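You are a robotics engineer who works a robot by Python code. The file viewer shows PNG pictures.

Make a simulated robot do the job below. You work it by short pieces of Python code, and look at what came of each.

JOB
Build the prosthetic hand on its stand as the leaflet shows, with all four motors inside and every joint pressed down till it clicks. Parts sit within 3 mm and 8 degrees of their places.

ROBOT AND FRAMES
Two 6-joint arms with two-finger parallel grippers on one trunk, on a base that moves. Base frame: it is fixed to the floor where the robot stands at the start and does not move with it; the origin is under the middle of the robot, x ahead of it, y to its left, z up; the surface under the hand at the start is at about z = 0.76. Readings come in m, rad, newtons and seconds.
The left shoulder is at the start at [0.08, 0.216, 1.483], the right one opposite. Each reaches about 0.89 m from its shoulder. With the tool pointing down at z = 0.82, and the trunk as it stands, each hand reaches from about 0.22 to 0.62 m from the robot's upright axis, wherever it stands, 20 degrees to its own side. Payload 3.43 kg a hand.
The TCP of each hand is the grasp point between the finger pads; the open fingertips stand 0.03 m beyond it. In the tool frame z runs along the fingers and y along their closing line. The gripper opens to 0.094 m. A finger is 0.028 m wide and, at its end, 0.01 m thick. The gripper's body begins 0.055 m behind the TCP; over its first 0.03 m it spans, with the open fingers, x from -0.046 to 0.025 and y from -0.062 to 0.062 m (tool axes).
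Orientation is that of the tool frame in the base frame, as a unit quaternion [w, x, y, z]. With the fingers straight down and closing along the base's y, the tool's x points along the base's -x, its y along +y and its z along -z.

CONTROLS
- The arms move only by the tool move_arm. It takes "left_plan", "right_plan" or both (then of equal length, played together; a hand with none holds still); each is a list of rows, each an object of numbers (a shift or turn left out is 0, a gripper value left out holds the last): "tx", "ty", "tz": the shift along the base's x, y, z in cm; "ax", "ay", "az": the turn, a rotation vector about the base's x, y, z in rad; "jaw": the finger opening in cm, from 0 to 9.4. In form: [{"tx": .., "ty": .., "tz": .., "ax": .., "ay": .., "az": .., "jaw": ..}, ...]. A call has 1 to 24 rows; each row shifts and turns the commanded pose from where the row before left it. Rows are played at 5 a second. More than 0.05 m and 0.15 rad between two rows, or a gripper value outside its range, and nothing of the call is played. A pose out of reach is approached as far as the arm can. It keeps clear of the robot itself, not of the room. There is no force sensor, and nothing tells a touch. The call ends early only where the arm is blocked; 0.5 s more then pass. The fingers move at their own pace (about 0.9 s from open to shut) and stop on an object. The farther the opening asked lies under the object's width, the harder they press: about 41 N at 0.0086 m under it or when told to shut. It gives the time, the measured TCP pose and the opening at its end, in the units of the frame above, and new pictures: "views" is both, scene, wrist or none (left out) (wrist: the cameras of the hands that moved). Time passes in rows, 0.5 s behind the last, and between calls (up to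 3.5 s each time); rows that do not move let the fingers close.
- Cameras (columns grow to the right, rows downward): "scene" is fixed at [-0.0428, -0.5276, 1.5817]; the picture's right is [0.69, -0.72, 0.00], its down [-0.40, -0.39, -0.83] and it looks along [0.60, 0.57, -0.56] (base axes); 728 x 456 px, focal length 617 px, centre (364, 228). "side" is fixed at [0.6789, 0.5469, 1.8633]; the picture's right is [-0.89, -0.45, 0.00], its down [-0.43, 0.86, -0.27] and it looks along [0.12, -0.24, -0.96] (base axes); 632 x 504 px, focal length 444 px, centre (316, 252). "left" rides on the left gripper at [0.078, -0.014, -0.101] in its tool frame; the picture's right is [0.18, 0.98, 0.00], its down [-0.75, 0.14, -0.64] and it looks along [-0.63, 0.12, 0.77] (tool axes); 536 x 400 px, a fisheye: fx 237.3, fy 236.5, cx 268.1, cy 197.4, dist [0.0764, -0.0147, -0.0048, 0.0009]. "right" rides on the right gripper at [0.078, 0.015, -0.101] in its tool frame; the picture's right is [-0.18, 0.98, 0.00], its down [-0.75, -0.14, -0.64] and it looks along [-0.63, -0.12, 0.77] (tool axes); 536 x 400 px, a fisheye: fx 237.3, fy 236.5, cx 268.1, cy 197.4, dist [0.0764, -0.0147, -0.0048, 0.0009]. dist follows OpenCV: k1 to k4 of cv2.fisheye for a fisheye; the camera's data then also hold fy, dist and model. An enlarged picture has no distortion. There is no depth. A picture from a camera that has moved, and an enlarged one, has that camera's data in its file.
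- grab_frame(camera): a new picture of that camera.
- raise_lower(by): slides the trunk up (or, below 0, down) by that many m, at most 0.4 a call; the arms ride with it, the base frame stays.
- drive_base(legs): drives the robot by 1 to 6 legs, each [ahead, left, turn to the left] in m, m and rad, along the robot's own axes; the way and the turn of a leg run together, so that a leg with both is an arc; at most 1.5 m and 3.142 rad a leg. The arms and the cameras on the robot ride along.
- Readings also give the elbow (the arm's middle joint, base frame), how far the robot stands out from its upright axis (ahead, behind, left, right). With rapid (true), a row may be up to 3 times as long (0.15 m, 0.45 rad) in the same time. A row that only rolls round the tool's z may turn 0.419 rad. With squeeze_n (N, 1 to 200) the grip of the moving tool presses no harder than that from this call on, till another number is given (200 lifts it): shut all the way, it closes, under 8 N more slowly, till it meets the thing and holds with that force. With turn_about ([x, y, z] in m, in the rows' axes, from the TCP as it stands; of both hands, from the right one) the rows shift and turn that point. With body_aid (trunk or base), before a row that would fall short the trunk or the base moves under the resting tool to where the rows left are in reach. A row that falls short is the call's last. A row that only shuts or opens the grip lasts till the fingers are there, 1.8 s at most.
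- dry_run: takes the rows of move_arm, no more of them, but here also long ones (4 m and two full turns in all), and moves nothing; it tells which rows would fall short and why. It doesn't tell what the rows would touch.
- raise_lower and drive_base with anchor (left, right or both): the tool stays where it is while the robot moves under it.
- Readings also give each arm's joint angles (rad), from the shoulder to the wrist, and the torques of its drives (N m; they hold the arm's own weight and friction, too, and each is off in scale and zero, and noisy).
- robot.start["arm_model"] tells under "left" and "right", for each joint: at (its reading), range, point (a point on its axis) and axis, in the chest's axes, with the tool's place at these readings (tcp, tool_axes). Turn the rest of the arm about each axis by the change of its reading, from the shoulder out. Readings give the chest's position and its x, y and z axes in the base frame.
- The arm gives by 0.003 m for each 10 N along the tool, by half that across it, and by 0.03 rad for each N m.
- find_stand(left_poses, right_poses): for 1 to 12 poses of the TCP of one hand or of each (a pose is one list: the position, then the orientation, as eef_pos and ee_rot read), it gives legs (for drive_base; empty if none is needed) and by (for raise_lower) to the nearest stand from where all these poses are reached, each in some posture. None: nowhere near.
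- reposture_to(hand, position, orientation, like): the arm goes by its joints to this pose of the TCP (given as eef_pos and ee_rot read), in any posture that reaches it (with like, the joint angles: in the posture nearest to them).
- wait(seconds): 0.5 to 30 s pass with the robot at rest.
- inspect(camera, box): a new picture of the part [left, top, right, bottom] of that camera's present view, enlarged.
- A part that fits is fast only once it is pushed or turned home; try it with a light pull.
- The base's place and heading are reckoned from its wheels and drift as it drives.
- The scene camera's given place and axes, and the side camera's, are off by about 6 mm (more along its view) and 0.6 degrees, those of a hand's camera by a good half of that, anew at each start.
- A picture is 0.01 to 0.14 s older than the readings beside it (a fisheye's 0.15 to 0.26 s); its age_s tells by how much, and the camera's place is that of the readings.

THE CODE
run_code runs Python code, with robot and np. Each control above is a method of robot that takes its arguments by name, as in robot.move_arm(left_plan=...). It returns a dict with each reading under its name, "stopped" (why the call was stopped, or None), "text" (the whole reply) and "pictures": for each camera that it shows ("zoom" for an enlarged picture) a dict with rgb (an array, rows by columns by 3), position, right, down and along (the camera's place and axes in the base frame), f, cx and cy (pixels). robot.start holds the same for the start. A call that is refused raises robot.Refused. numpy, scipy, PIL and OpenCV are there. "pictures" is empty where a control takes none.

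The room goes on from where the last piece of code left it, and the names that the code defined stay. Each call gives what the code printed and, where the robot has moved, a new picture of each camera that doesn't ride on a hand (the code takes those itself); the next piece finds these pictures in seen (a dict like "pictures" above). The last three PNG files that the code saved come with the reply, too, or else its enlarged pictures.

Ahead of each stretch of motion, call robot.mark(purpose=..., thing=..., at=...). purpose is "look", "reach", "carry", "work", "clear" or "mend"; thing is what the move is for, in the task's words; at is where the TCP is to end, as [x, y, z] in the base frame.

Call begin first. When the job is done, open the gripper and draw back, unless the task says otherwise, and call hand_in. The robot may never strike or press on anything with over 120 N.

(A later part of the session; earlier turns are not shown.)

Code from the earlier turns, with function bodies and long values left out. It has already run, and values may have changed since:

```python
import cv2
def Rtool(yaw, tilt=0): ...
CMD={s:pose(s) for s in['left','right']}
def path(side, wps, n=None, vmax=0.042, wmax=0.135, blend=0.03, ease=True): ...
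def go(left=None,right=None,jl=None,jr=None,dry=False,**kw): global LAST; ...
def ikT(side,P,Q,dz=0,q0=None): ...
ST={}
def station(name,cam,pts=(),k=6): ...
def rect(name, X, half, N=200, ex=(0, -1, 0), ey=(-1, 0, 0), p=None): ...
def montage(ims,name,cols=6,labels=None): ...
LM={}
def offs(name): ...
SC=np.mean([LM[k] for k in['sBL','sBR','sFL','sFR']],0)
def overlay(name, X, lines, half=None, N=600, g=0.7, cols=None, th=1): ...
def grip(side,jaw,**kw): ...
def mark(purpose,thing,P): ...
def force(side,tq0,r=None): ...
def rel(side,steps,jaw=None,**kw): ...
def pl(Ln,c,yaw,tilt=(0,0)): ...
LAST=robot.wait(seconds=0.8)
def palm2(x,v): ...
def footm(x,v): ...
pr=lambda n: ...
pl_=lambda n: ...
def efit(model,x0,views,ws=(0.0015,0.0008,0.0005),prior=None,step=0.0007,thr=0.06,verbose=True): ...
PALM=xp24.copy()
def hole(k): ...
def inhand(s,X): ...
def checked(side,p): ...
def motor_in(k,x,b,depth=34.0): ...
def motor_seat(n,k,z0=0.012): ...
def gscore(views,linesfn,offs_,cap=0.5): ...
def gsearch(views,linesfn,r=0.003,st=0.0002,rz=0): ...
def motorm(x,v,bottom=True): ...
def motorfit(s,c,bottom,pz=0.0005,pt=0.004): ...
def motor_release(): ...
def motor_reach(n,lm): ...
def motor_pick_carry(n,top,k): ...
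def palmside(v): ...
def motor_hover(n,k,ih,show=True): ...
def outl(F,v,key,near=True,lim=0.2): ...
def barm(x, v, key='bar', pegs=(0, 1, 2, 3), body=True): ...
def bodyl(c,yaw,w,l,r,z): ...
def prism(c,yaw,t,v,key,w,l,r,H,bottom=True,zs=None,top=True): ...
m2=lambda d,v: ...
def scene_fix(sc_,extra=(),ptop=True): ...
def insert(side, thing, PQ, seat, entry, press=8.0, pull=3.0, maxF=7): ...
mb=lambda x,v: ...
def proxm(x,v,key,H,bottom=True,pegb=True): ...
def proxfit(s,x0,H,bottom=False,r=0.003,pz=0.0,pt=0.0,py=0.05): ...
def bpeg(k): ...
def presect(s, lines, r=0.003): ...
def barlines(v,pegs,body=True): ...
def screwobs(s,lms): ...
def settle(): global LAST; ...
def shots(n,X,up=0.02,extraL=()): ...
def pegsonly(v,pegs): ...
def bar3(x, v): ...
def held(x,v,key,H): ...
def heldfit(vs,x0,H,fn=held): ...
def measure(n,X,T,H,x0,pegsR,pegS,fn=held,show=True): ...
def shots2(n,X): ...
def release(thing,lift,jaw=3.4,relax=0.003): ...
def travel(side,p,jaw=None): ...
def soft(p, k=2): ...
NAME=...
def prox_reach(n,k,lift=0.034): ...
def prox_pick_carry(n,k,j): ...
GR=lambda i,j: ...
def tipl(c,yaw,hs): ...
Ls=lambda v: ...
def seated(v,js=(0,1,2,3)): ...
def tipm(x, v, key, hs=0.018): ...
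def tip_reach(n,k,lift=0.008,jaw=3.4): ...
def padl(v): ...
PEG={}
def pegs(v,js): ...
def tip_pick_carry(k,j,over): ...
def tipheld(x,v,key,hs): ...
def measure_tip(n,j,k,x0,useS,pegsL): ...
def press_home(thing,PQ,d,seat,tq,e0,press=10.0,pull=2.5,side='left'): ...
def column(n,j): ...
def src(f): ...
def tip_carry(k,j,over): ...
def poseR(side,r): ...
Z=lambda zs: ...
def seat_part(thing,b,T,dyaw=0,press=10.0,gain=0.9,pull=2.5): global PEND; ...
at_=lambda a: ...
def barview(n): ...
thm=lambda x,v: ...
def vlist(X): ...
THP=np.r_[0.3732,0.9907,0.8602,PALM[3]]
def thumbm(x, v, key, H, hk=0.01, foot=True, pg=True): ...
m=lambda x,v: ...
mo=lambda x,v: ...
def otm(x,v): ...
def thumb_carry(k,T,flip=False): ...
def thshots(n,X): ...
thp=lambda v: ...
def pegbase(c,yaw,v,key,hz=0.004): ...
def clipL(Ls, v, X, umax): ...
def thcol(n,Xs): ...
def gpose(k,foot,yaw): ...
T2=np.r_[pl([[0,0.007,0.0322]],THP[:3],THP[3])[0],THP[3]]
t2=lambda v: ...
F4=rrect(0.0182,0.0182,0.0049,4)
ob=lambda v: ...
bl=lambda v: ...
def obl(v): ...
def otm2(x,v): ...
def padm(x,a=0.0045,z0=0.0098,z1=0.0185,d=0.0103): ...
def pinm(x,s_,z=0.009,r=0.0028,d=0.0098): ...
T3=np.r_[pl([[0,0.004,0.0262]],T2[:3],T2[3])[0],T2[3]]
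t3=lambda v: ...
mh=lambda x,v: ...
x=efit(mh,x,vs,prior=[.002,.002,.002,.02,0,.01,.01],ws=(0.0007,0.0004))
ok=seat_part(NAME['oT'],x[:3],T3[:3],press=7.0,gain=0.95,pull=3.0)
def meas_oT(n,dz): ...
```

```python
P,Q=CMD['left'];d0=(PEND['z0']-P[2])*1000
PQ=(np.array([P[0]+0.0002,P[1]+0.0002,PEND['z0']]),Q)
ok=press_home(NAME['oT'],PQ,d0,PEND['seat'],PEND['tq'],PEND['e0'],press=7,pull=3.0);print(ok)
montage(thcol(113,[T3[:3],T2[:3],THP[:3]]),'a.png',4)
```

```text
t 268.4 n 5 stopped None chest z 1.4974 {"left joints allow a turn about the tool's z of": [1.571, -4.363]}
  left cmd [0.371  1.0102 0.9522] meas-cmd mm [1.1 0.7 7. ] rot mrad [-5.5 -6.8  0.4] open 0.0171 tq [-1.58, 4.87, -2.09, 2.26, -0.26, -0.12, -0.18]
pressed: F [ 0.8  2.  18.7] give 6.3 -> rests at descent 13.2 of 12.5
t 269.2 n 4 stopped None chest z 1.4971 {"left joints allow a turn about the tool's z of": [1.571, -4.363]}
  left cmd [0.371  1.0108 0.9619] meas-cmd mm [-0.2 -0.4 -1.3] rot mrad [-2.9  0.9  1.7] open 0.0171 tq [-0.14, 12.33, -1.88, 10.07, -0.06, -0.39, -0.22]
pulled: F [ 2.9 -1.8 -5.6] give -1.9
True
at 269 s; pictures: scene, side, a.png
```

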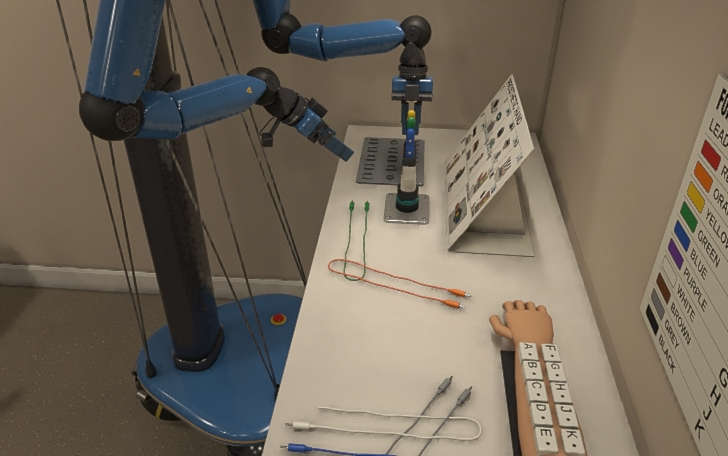

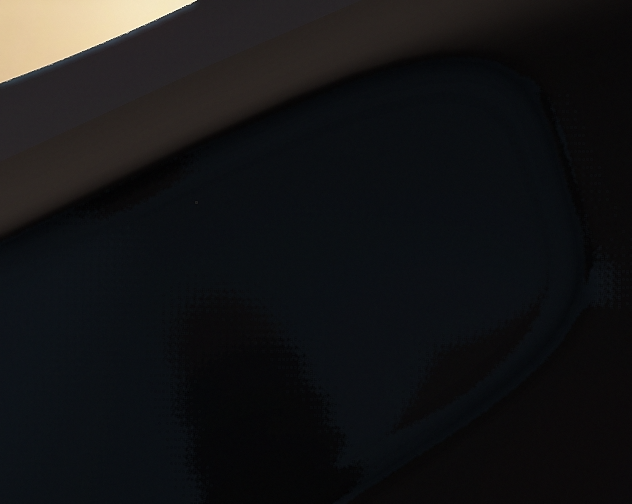

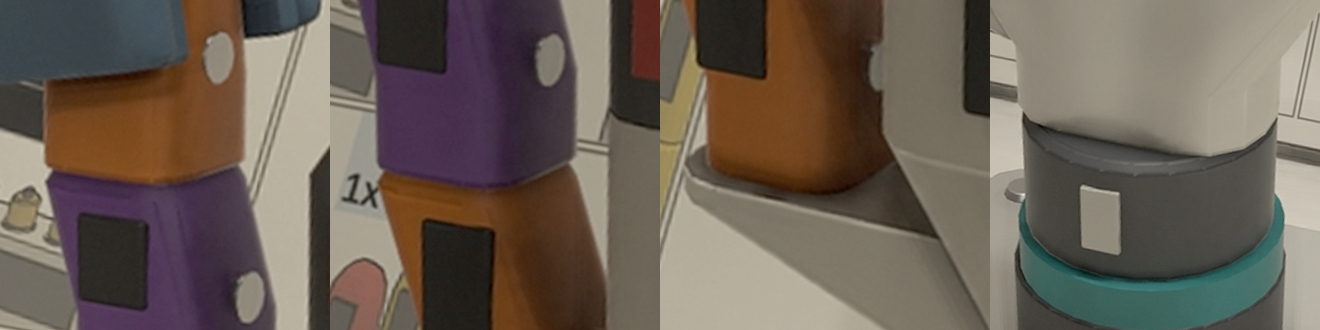

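```python
rel('left',[(0.7,-0.3,1.0),(0,0,0),(0,0,0)]);print(force('left',PEND['tq']))
montage(thcol(114,[T3[:3],T2[:3],THP[:3]]),'a.png',4)
# relative shifts from stored right-camera pictures (front faces, rectified)
def front(s,X,half,N=240):
    im=rect(s,np.array(X),half,N,ex=(np.sin(PALM[3]),-np.cos(PALM[3]),0),ey=(0,0,-1))
    return None if im is None else cv2.GaussianBlur(im.astype(np.float32).mean(2),(0,0),1.5)
def shift(s0,s1,X,half):
    a=front(s0,X,half,200);b=front(s1,X,half*1.5,300)
    r=cv2.matchTemplate(b,a,cv2.TM_CCOEFF_NORMED);i,j=np.unravel_index(r.argmax(),r.shape)
    if not(0<i<100 and 0<j<100): return np.array([np.nan,np.nan]),r.max()
    di=0.5*(r[i-1,j]-r[i+1,j])/(r[i-1,j]-2*r[i,j]+r[i+1,j]);dj=0.5*(r[i,j-1]-r[i,j+1])/(r[i,j-1]-2*r[i,j]+r[i,j+1])
    return np.array([j+dj-50,-(i+di-50)])*half*2/200*1000,r.max()
feat={'palmpad':([0.3602,0.897,0.8955],0.006),'patchG':([0.360,0.9185,0.9145],0.007),'lowG':([0.3656,0.9183,0.9585],0.0065),'tipG':([0.3656,0.9183,0.9805],0.0065)}
ims=[]
for s in ['R77','R79','R83','R85','R90','R98']:
    ims+=[np.dstack([np.clip(front(s,X_,h_*1.5,160)*1.6,0,255).astype(np.uint8)]*3) for X_,h_ in feat.values()]
montage(ims,'b.png',4)
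```

```text
t 270.1 n 3 stopped None chest z 1.498 {"left joints allow a turn about the tool's z of": [1.571, -4.363]}
  left cmd [0.3717 1.0105 0.9629] meas-cmd mm [0.5 1.3 0.7] rot mrad [-2.3  2.8  1.5] open 0.0171 tq [-0.86, 13.55, -2.12, 8.62, 0.12, 0.15, -0.22]
[-0.2  0.5 -1. ]
at 270 s; pictures: scene, side, a.png, b.png
```

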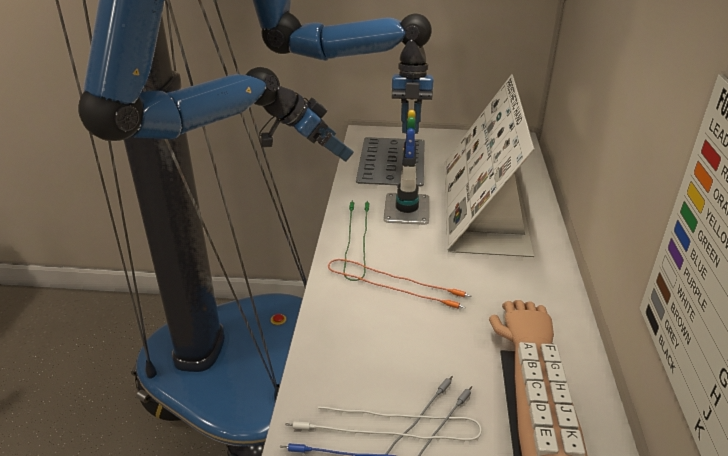

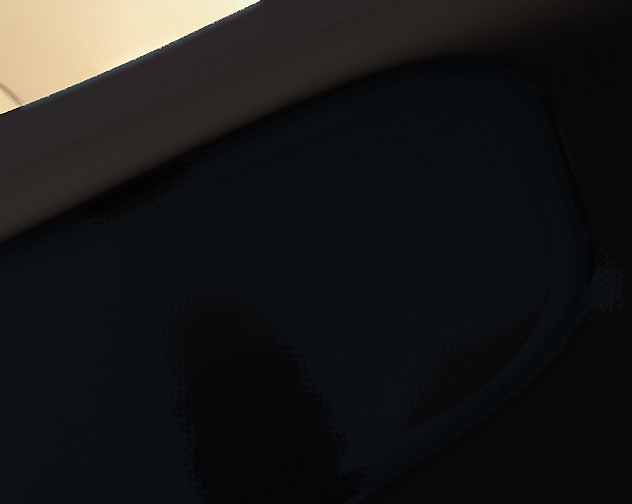

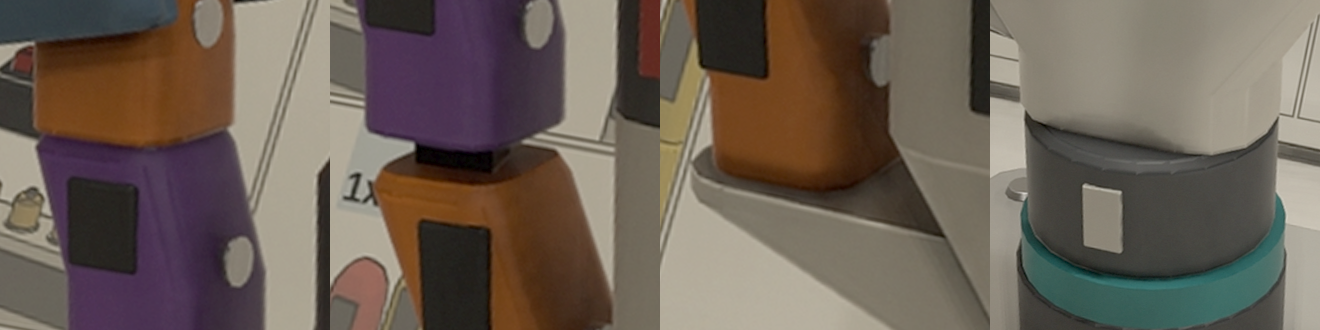

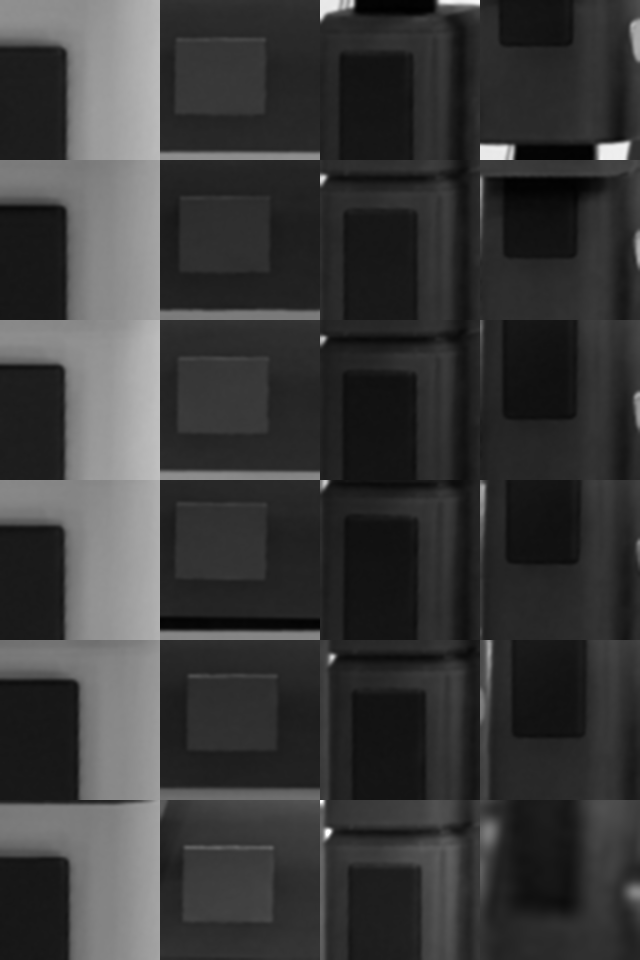

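```python
for s in ['R108','R113','R114']: print(s,ST[s]['d'])
station('R115','right',[T3[:3],T2[:3],THP[:3],[SC[0],SC[1],0.812],bpeg(0)-[0.015,0,0.021],bpeg(3)-[0.015,0,0.021],PEG[2][:3]])
fe={'wristpatch':([0.3535,0.930,0.812],0.008),'palmpadL':([0.3580,0.9635,0.877],0.005),'patchR':([0.358,0.9635,0.9145],0.007),'orpad':([0.363,0.9935,0.877],0.009),'pupad':([0.363,0.9995,0.909],0.006)}
ims=[]
for s in ['R108','R113','R114','R115']:
    ims+=[np.dstack([np.clip(front(s,X_,h_*1.5,200)*1.6,0,255).astype(np.uint8)]*3) for X_,h_ in fe.values()]
    print(s,{k:(np.round(shift('R113',s,X_,h_)[0],2).tolist()) for k,(X_,h_) in fe.items()})
montage(ims,'b.png',5)
montage([overlay(s,bpeg(3)+[0,0,-0.008],[],0.025,400) for s in ['R71','R72','R73','R74']]+[overlay(s,PEG[3][:3],[],0.025,400) for s in ['R71','R72','R73','R74']],'a.png',4)
```

```text
R108 [ 0.0002 -0.0011 -0.0004  0.0005  0.0005 -0.0019]
R113 [0. 0. 0. 0. 0. 0.]
R114 [0. 0. 0. 0. 0. 0.]
R108 {'wristpatch': [2.05, -0.26], 'palmpadL': [1.8, -0.39], 'patchR': [1.82, -0.29], 'orpad': [1.82, -0.25], 'pupad': [2.03, -0.54]}
R113 {'wristpatch': [-0.0, 0.0], 'palmpadL': [0.0, 0.0], 'patchR': [0.02, -0.0], 'orpad': [0.0, -0.0], 'pupad': [0.0, -0.0]}
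R114 {'wristpatch': [0.45, 0.43], 'palmpadL': [0.69, 0.29], 'patchR': [0.77, 0.09], 'orpad': [0.12, 0.02], 'pupad': [nan, nan]}
R115 {'wristpatch': [0.7, 0.48], 'palmpadL': [0.93, 0.32], 'patchR': [1.05, 0.15], 'orpad': [0.34, 0.08], 'pupad': [nan, nan]}
at 270 s; pictures: b.png, a.png
```

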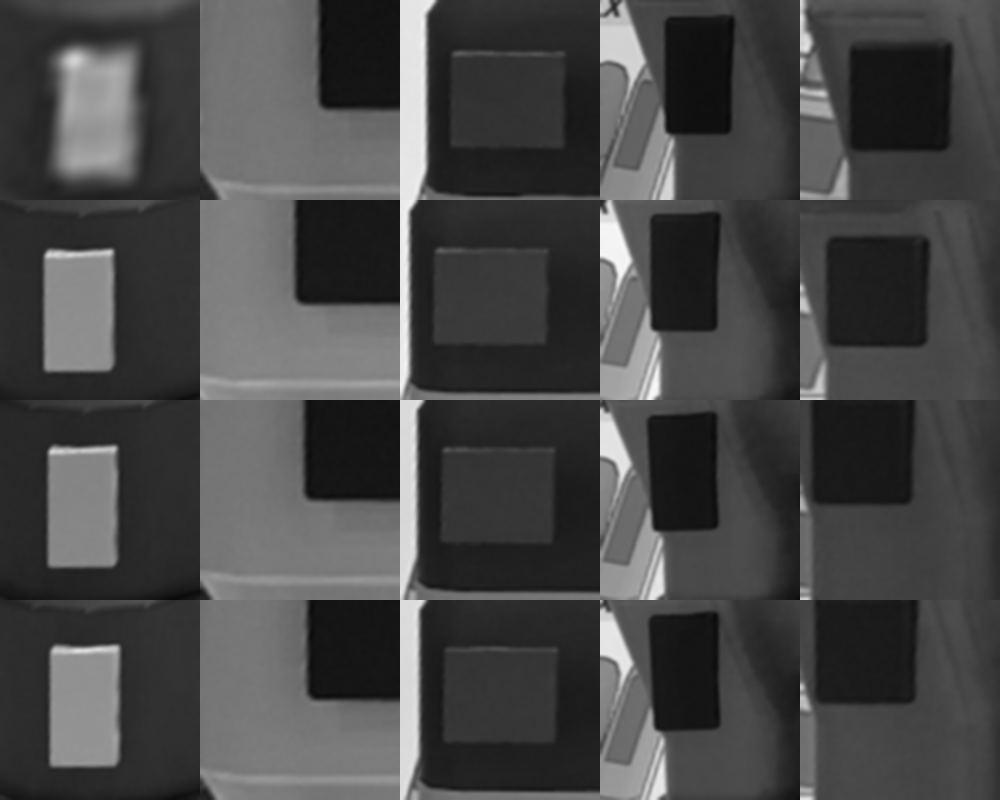

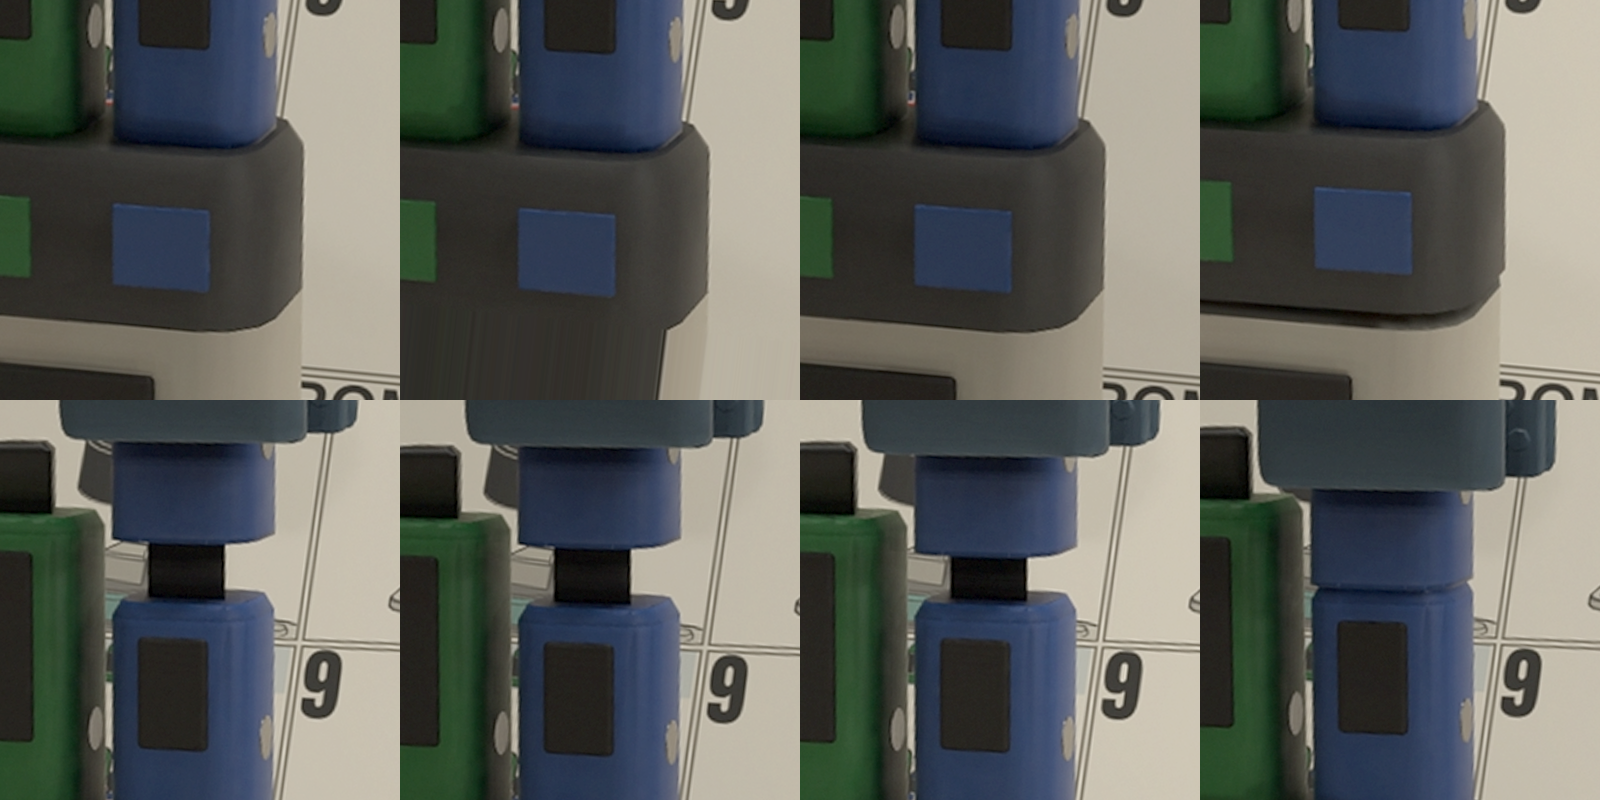

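```python
X=T3[:3]+[0,0,0.0035];vs=thshots(116,X);L_,R2=vs;station(R2,'right',[bpeg(2)]);S_='scene116';station(S_,'scene',[X+[0,0,0.01]])
presect(R2,barlines(R2,()),r=0.002)
presect(S_,barlines(S_,())+prism(PEG[3][:3],PEG[3][3],(0,0),S_,'bcol',0.0182,0.0182,0.0049,0.030),r=0.002)
LL=outl(pl(F4,THP[:3],THP[3]),L_,'orf',True,0.3)
presect(L_,LL,r=0.002)
x=np.r_[X,T3[3],0,0,0];x[:3]+=gsearch(vs,lambda v:mh(x,v),r=0.003,rz=0.003)
x=efit(mh,x,vs,prior=[.002,.002,.002,.03,0,.03,.03],ws=(0.0007,0.0004));print(x,round(np.degrees(x[3]),2),'foot-peg',np.round((x[:3]-T3[:3])*1000,1))
fing=[pl([[s_*0.0205,0,0.014],[s_*0.0205,0,0.03]],x[:3],x[3]) for s_ in(-1,1)]
montage([overlay(L_,X-[0,0,0.014],LL+mh(x,L_),0.03,560),overlay(R2,X-[0,0,0.02],mh(x,R2),0.045,560),overlay(S_,X+[0,0,0.012],fing+prism(PEG[3][:3],PEG[3][3],(0,0),S_,'bcol',0.0182,0.0182,0.0049,0.030),0.028,560)],'b.png',3);offs(L_)
q0=np.array(LAST['left_joint angles'])
for th in (70,75,80,85):
    Q=Rtool(92.4,th)
    print(th,[ikT('left',np.array(f_)-0.0294*Q[:,2],Q) for f_ in ([0.3733,0.987,0.8765],[0.373,0.9925,0.9075])])
```

```text
R116 d [ 0.  -0.9 -0.3 -0.3  0.5 -1.2] 110 110
scene116 d [ 0.1 -0.  -0.  -0.3 -0.3 -0.6] 102 96
L116 d [ 0.4 -1.1  0.6 -1.4 -0.4  0.1] 20 18
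search [-1.2  1.4  0.3] 74.3 next 70.7
{'L116': (47, 43), 'R116': (60, 57)}
[ 0.3715  1.0032  0.9223  0.0341  0.      0.0072 -0.0006] 1.95 foot-peg [-1.2  1.5  3.7]
L116 fit [-1.   0.4  1.6 -3.7  2.1  4.2] cam [-1.4  1.5  0.9 -2.3  2.5  4.1] meas [ 0.5  1.3  0.7 -2.3  2.8  1.5]
70 [(array([ 0.28,  0.34,  0.62,  1.14, -1.57, -2.23]), np.float64(0.0)), (array([ 0.29,  0.25,  0.88,  1.14, -1.65, -2.08]), np.float64(0.0))]
75 [(array([ 0.29,  0.51,  0.22,  1.2 , -1.55, -2.44]), np.float64(2.6)), (array([ 0.31,  0.31,  0.72,  1.2 , -1.67, -2.17]), np.float64(0.0))]
80 [(array([ 0.3 ,  0.5 ,  0.22,  1.24, -1.59, -2.46]), np.float64(16.7)), (array([ 0.32,  0.42,  0.44,  1.24, -1.68, -2.32]), np.float64(0.0))]
85 [(array([ 0.31,  0.48,  0.22,  1.28, -1.63, -2.47]), np.float64(31.0)), (array([ 0.32,  0.51,  0.22,  1.28, -1.68, -2.45]), np.float64(10.5))]
at 270 s; pictures: b.png
```

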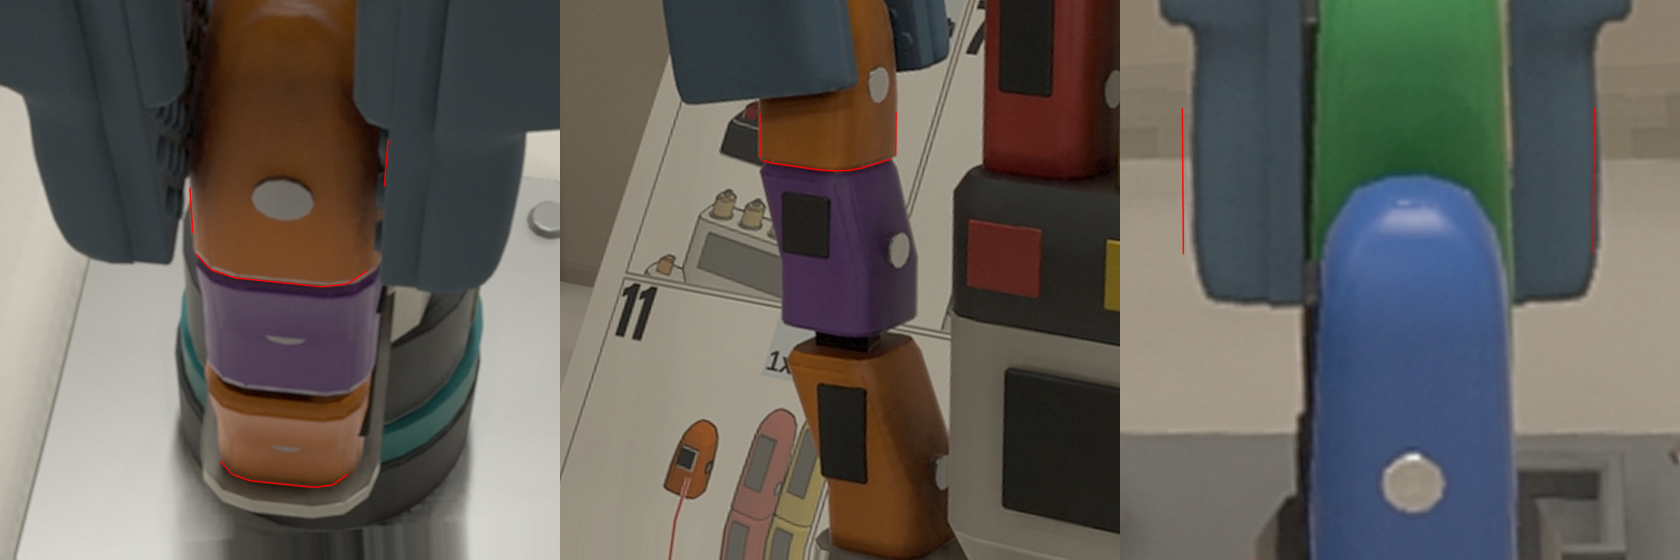

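```python
P,Q=CMD['left'];tq=np.array(LAST['left_joint torques']);mark('mend',NAME['pu'],P+[0,-0.0015,-0.0037])
rel('left',[(0,-1.5,-0.5),(0,0,-2.5),(0,0,-3),(0,-0.2,-2.5),(0,-0.2,-2.2),(0,0,0)]);print(force('left',tq))
ims=thcol(117,[T3[:3],T2[:3],THP[:3]])
rel('left',[(0,0.3,4.5),(0,0.1,2.6),(0,0,1.4),(0,0,0),(0,0,0)]);print(force('left',tq))
ims+=thcol(118,[T3[:3],T2[:3],THP[:3]])
montage(ims,'a.png',4)
```

```text
t 271.5 n 6 stopped None chest z 1.4977 {"left joints allow a turn about the tool's z of": [1.571, -4.363]}
  left cmd [0.3717 1.0086 0.9522] meas-cmd mm [-1.2  0.6  6.2] rot mrad [-0.4 -4.1  2.1] open 0.0171 tq [-2.18, 5.53, -2.05, 3.39, 0.24, 0.05, -0.19]
[ 0.8  3.4 17.2]
t 272.6 n 5 stopped None chest z 1.4974 {"left joints allow a turn about the tool's z of": [1.571, -4.363]}
  left cmd [0.3717 1.009  0.9607] meas-cmd mm [-0.1 -0.4  0.6] rot mrad [-1.1  0.3  1.7] open 0.0171 tq [-0.37, 12.73, -2.08, 8.28, 0.24, -0.04, -0.19]
[ 1.  -0.2  0.5]
at 273 s; pictures: scene, side, a.png
```

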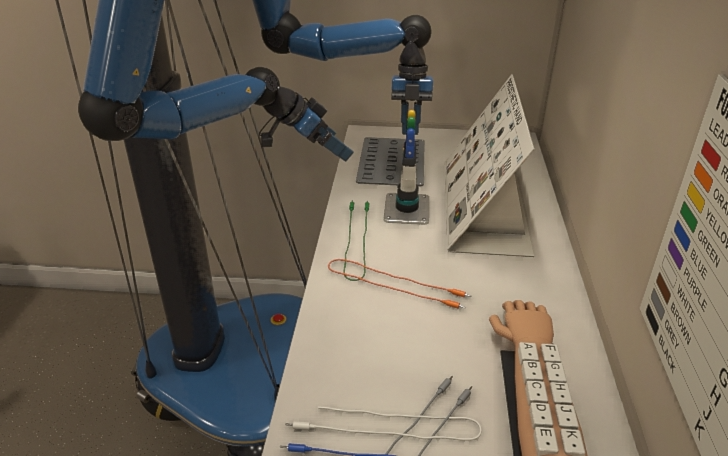

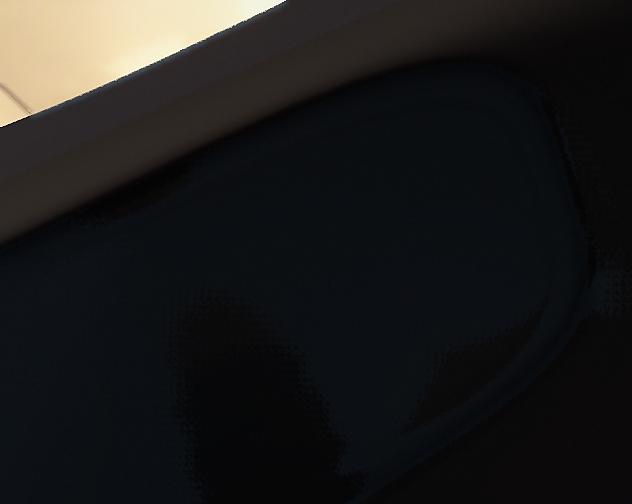

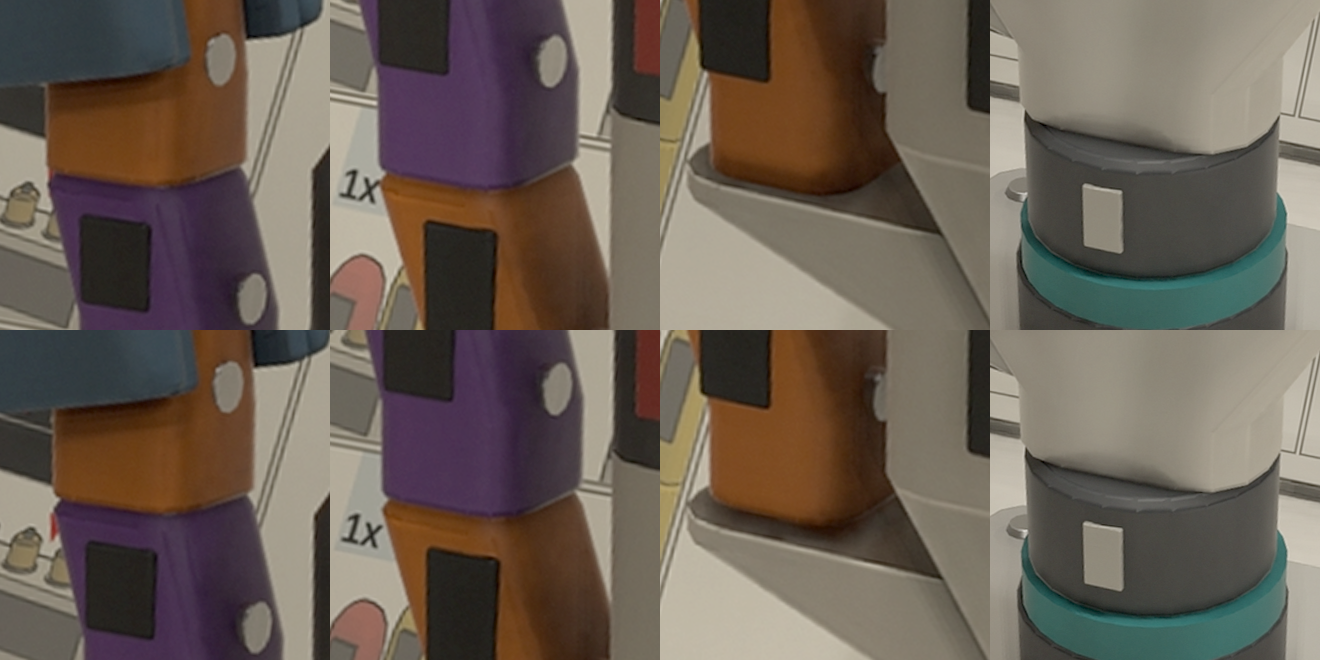

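```python
release(NAME['oT'],0.0,jaw=3.4,relax=0.002)
QS=Rtool(92.4,70)
def side(y0,z0): return np.array([0.3732-(y0-0.9907)*0.042,y0,z0])-0.0294*QS[:,2]-[-0.0002,0.0008,0]
GO=side(0.989,0.878);P0,Q0=CMD['left']
p=soft(path('left',[((P0+GO)/2+[0,0.004,0.002],Rtool(92.4,40)),(GO,QS)],blend=0.02),1)
tops=np.array([[0.374,0.9727,1.0],[0.374,0.9636,1.007],[0.373,1.008,0.944],[0.373,1.002,0.949]])
print([float(np.round(((tops-P_)@Q_)[:,2].min(),3)) for P_,Q_ in p]);print([float(np.round((P_+Q_@[-0.014,0,0.0294])[1],3)) for P_,Q_ in p])
mark('mend',NAME['oP'],GO)
travel('left',p,3.4)
X=THP[:3]+[0,0.004,0.022];vs=thshots(119,X);S_='scene119';station(S_,'scene',[X])
presect(S_,barlines(S_,())+prism(PEG[3][:3],PEG[3][3],(0,0),S_,'bcol',0.0182,0.0182,0.0049,0.030),r=0.002)
fing=[pl([[s_*0.0288,0,0.008],[s_*0.0288,0,0.03]],THP[:3],THP[3]) for s_ in(-1,1)]
montage([overlay(s,X,fing if s==S_ else [],0.04,540) for s in vs+[S_]],'b.png',3)
```

```text
t 273.4 n 1 stopped None chest z 1.4974 {"left joints allow a turn about the tool's z of": [1.571, -4.363]}
  left cmd [0.3717 1.009  0.9587] meas-cmd mm [ 0.  -0.1  1.7] rot mrad [-2.3  2.8  1.5] open 0.0342 tq [-0.58, 13.08, -1.6, 8.24, 0.17, 0.17, -0.21]
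[-0.04, -0.039, -0.037, -0.033, -0.028, -0.024, -0.017, -0.014, -0.013, -0.012, -0.012, -0.012]
[0.989, 0.988, 0.987, 0.987, 0.986, 0.985, 0.984, 0.983, 0.983, 0.983, 0.983, 0.983]
t 276.0 n 12 stopped None chest z 1.4974 {"left joints allow a turn about the tool's z of": [0.698, -5.061]}
  left cmd [0.3723 1.0158 0.8881] meas-cmd mm [-0.5 -0.9  1.3] rot mrad [-3.2 -6.4 -0.7] open 0.0342 tq [-0.92, 14.7, -1.65, 6.49, 0.87, -0.36, -0.13]
scene119 d [ 0.1 -0.  -0.  -0.3 -0.3 -0.6] 105 98
at 276 s; pictures: scene, side, b.png
```

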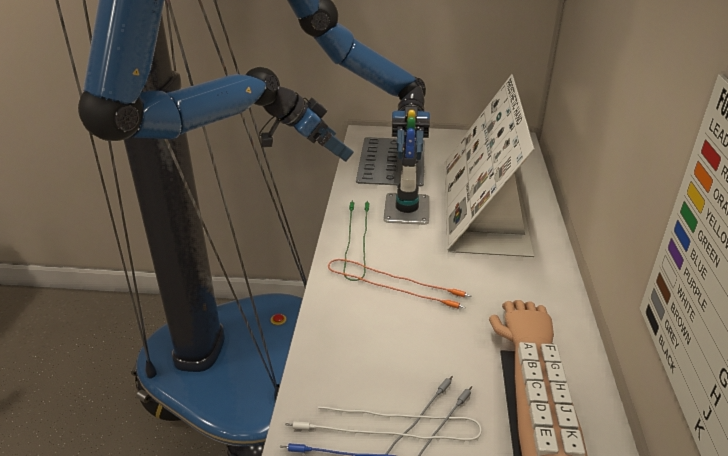

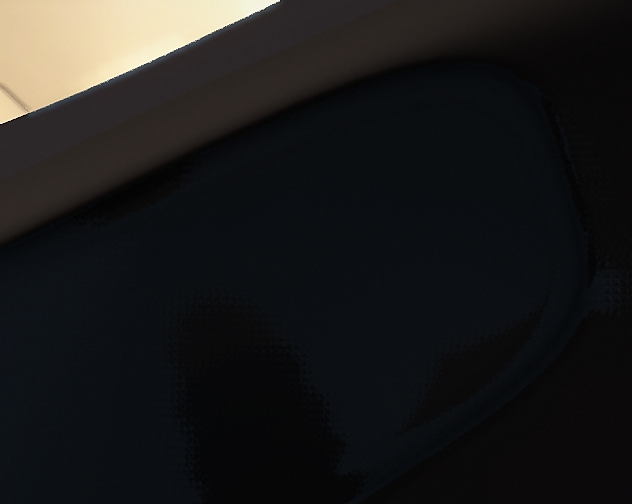

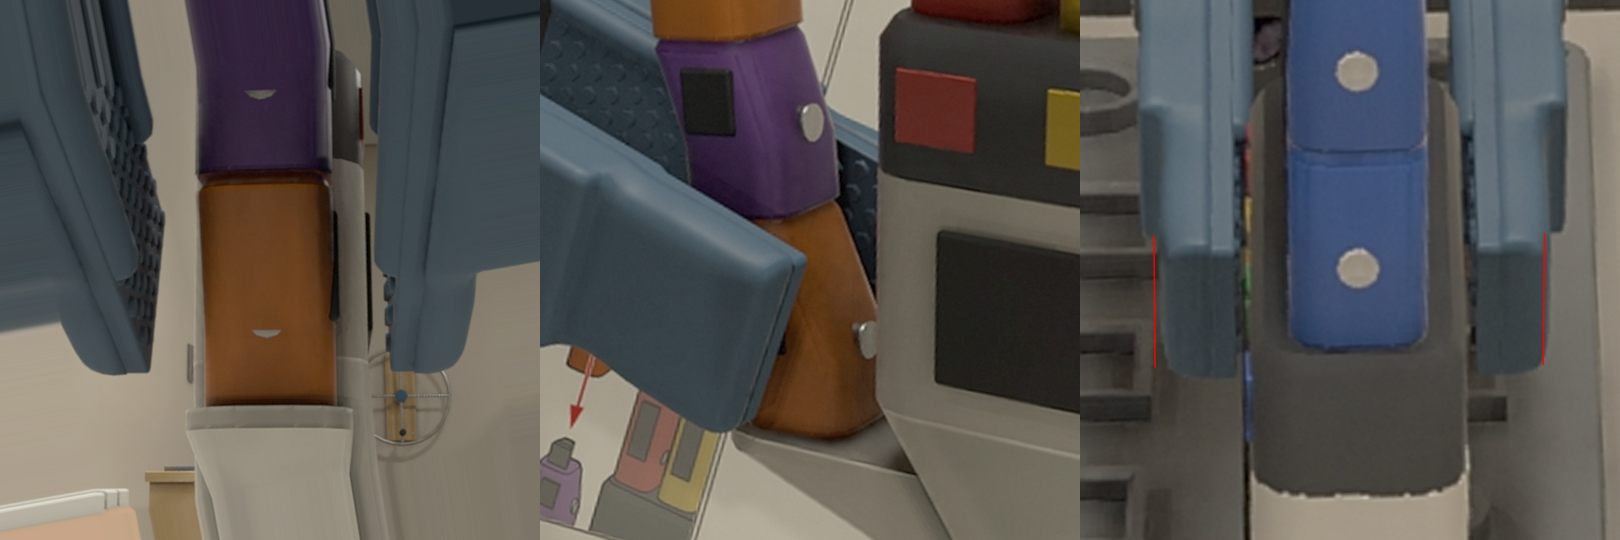

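```python
P,Q=CMD['left'];PB=P+[0,0,-0.0012]
go(left=[(PB,Q)],jl=0)
if LAST['left_opening']>0.021: grip('left',0)
tq=np.array(LAST['left_joint torques']);mark('mend',NAME['oP'],PB)
at_=lambda a:(PB+np.array([0,-0.2*max(a,0),-a])/1000,Q)
go(left=[at_(a) for a in (2.5,5,7.2,7.2)]);print(force('left',tq))
ims=thcol(120,[T2[:3],THP[:3]])
montage(ims,'a.png',3)
```

```text
t 276.8 n 1 stopped None chest z 1.4974 {"left joints allow a turn about the tool's z of": [0.698, -5.236]}
  left cmd [0.3723 1.0158 0.8869] meas-cmd mm [-0.7  0.   0.9] rot mrad [ 0.1  3.5 -3. ] open 0.018 tq [-1.29, 14.81, -1.88, 6.19, 1.16, -0.36, -0.22]
t 277.7 n 4 stopped None chest z 1.497 {"left joints allow a turn about the tool's z of": [0.698, -5.236]}
  left cmd [0.3723 1.0144 0.8797] meas-cmd mm [-0.7  1.8  7.8] rot mrad [-6.6  1.1 -2. ] open 0.018 tq [-1.43, 8.86, -1.88, 1.71, -2.05, 1.84, -0.32]
[ 0.9 -0.4 19.5]
at 278 s; pictures: scene, side, a.png
```

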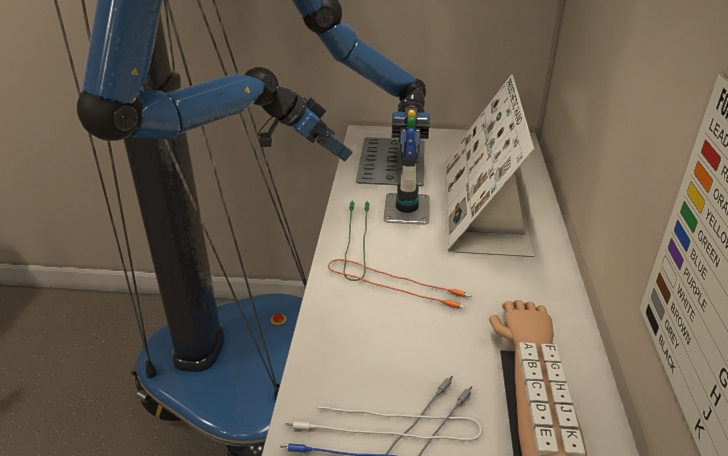

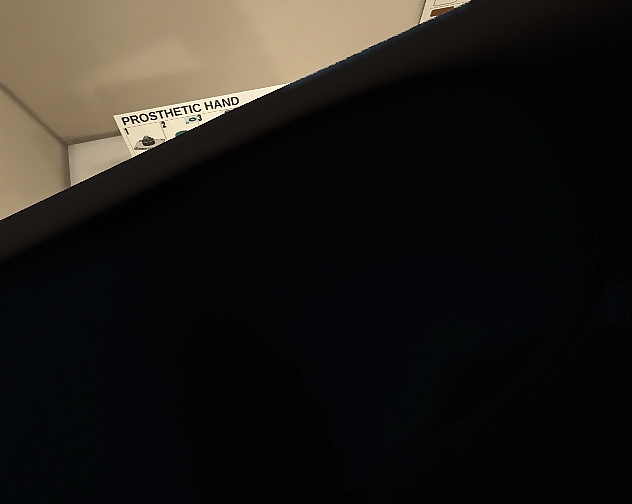

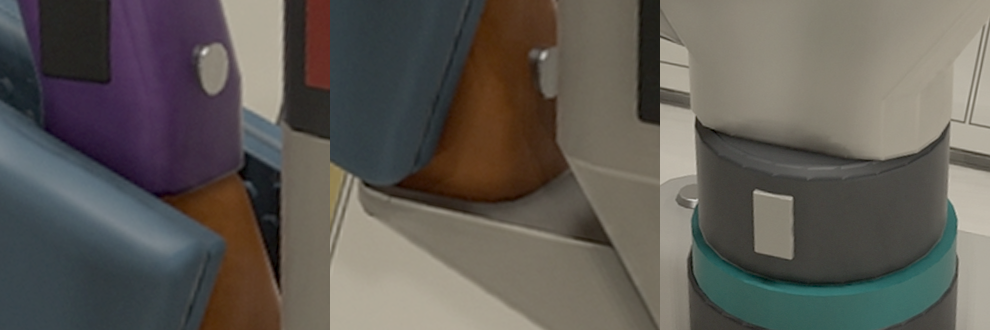

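```python
go(left=[at_(a) for a in (3.5,0.5,-1.0,-1.0,-1.0)]);print(force('left',tq))
ims=thcol(121,[T2[:3],THP[:3]])
montage(ims,'a.png',3)
```

```text
t 278.8 n 5 stopped None chest z 1.4983 {"left joints allow a turn about the tool's z of": [0.698, -5.236]}
  left cmd [0.3723 1.0158 0.8879] meas-cmd mm [-0.6 -0.2  0.1] rot mrad [ 2.7  2.7 -3.1] open 0.018 tq [-0.73, 18.23, -2.12, 6.81, 2.27, -0.69, -0.19]
[-1.5 -0.6 -5.3]
at 279 s; pictures: scene, side, a.png
```

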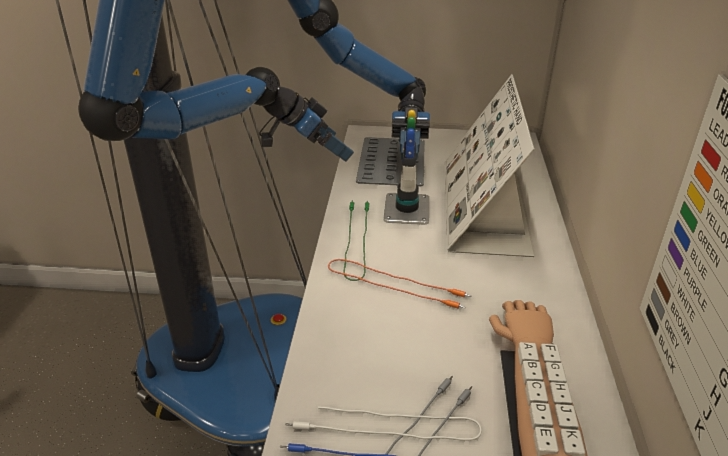

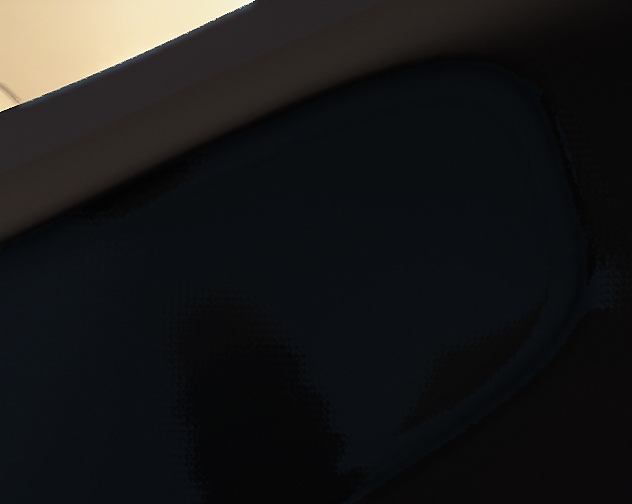

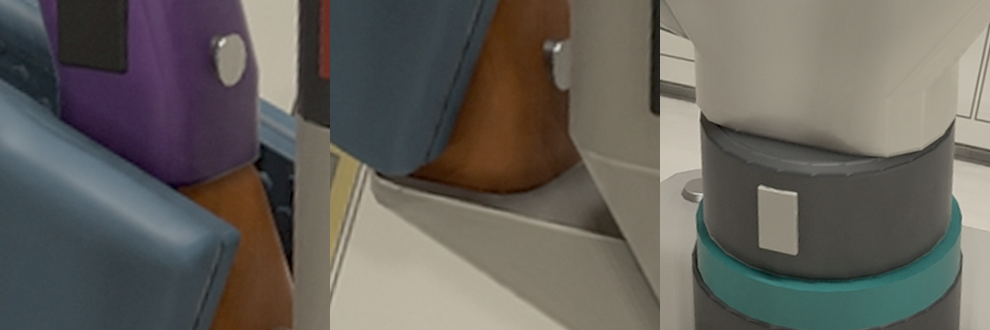

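```python
mark('clear',NAME['oP'],PB)
go(left=[at_(0.6)],jl=2.8)
if LAST['left_opening']<0.025: grip('left',2.8)
GP=side(0.9945,0.9050);mark('mend',NAME['pu'],GP);P0=CMD['left'][0]
go(left=[(P0+(GP-P0)*f+[0,e,0],QS) for f,e in ((0.25,0.002),(0.65,0.002),(0.92,0.0005),(1,0),(1,0))])
X=T2[:3]+[0,0.002,0.014];vs=thshots(122,X);S_='scene122';station(S_,'scene',[X])
presect(S_,barlines(S_,())+prism(PEG[3][:3],PEG[3][3],(0,0),S_,'bcol',0.0182,0.0182,0.0049,0.030),r=0.002)
fing=[pl([[s_*0.0257,0,0.002],[s_*0.0257,0,0.024]],T2[:3],T2[3]) for s_ in(-1,1)]
montage([overlay(s,X,fing if s==S_ else [],0.04,540) for s in vs+[S_]],'b.png',3)
```

```text
t 279.6 n 1 stopped None chest z 1.4985 {"left joints allow a turn about the tool's z of": [0.698, -5.236]}
  left cmd [0.3723 1.0157 0.8863] meas-cmd mm [1.2 0.8 0.8] rot mrad [-3.5  1.8 -3.3] open 0.028 tq [-0.7, 16.28, -2.25, 5.02, 1.03, -0.4, -0.18]
t 280.7 n 5 stopped None chest z 1.4985 {"left joints allow a turn about the tool's z of": [0.873, -5.061]}
  left cmd [0.3721 1.0213 0.9151] meas-cmd mm [0.2 0.2 1.3] rot mrad [-3.5  1.8 -3.3] open 0.028 tq [-0.74, 14.87, -1.88, 5.98, 1.17, -0.35, -0.31]
scene122 d [ 0.1 -0.  -0.  -0.3 -0.3 -0.6] 104 97
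at 281 s; pictures: scene, side, b.png
```

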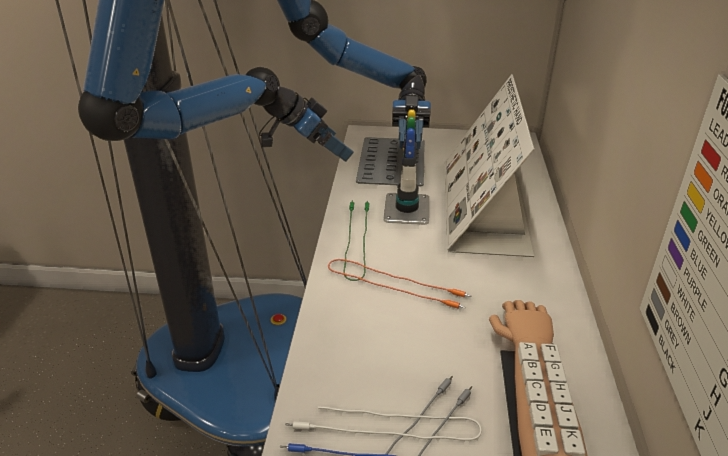

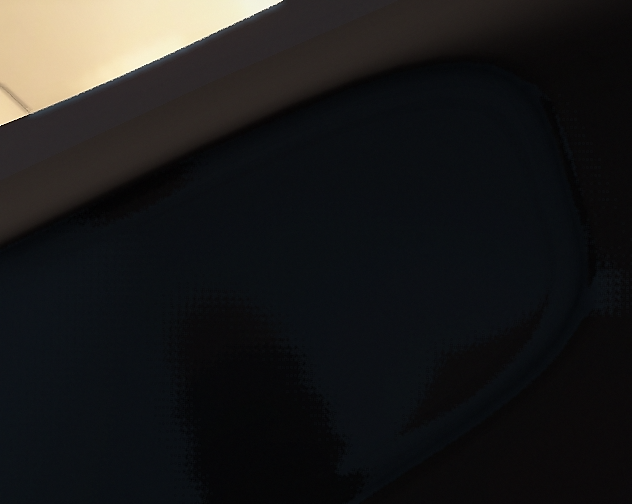

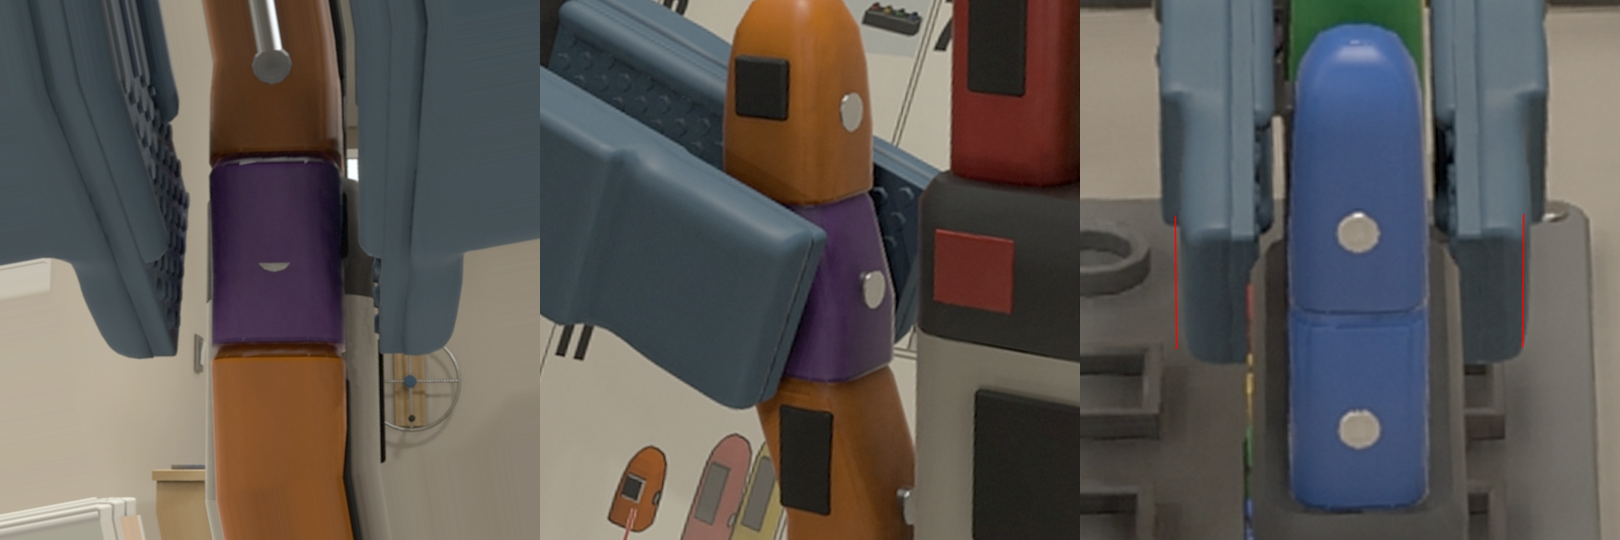

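```python
PB=CMD['left'][0].copy();Q=QS
grip('left',0)
tq=np.array(LAST['left_joint torques']);mark('mend',NAME['pu'],PB)
go(left=[at_(a) for a in (2.5,5,7.2,7.2)]);print(force('left',tq))
PTS=[T3[:3],T2[:3],THP[:3]]
ims=thcol(123,PTS);station('R123','right',[LM['sFL'],LM['sFR'],bpeg(3)-[0.015,0,0.021]])
go(left=[at_(a) for a in (3.5,0.6,-0.8,-0.8,-0.8)]);print(force('left',tq))
ims+=thcol(124,PTS);station('R124','right',[LM['sFL'],LM['sFR'],bpeg(3)-[0.015,0,0.021]])
montage(ims,'a.png',4)
```

```text
t 281.5 n 1 stopped None chest z 1.4976 {"left joints allow a turn about the tool's z of": [0.873, -5.061]}
  left cmd [0.3721 1.0213 0.9151] meas-cmd mm [-0.1  0.1  0.9] rot mrad [-3.5  1.8 -3.3] open 0.0181 tq [-0.64, 14.8, -2.11, 6.81, 1.04, -0.28, -0.19]
t 282.4 n 4 stopped None chest z 1.4976 {"left joints allow a turn about the tool's z of": [0.873, -5.061]}
  left cmd [0.3721 1.0199 0.9079] meas-cmd mm [-0.6  2.4  7.4] rot mrad [-15.5  -1.3  -6.6] open 0.0181 tq [-1.42, 8.43, -1.9, 3.13, -2.25, 1.2, -0.18]
[ 1.1  0.7 17.7]
t 284.1 n 5 stopped None chest z 1.4964 {"left joints allow a turn about the tool's z of": [0.873, -5.061]}
  left cmd [0.3721 1.0213 0.9159] meas-cmd mm [-0.6 -0.4 -1. ] rot mrad [-0.3  2.4 -4.5] open 0.0181 tq [-0.19, 17.44, -2.35, 8.39, 2.28, -0.67, -0.07]
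[-1.  -0.6 -6.5]
at 284 s; pictures: scene, side, a.png
```

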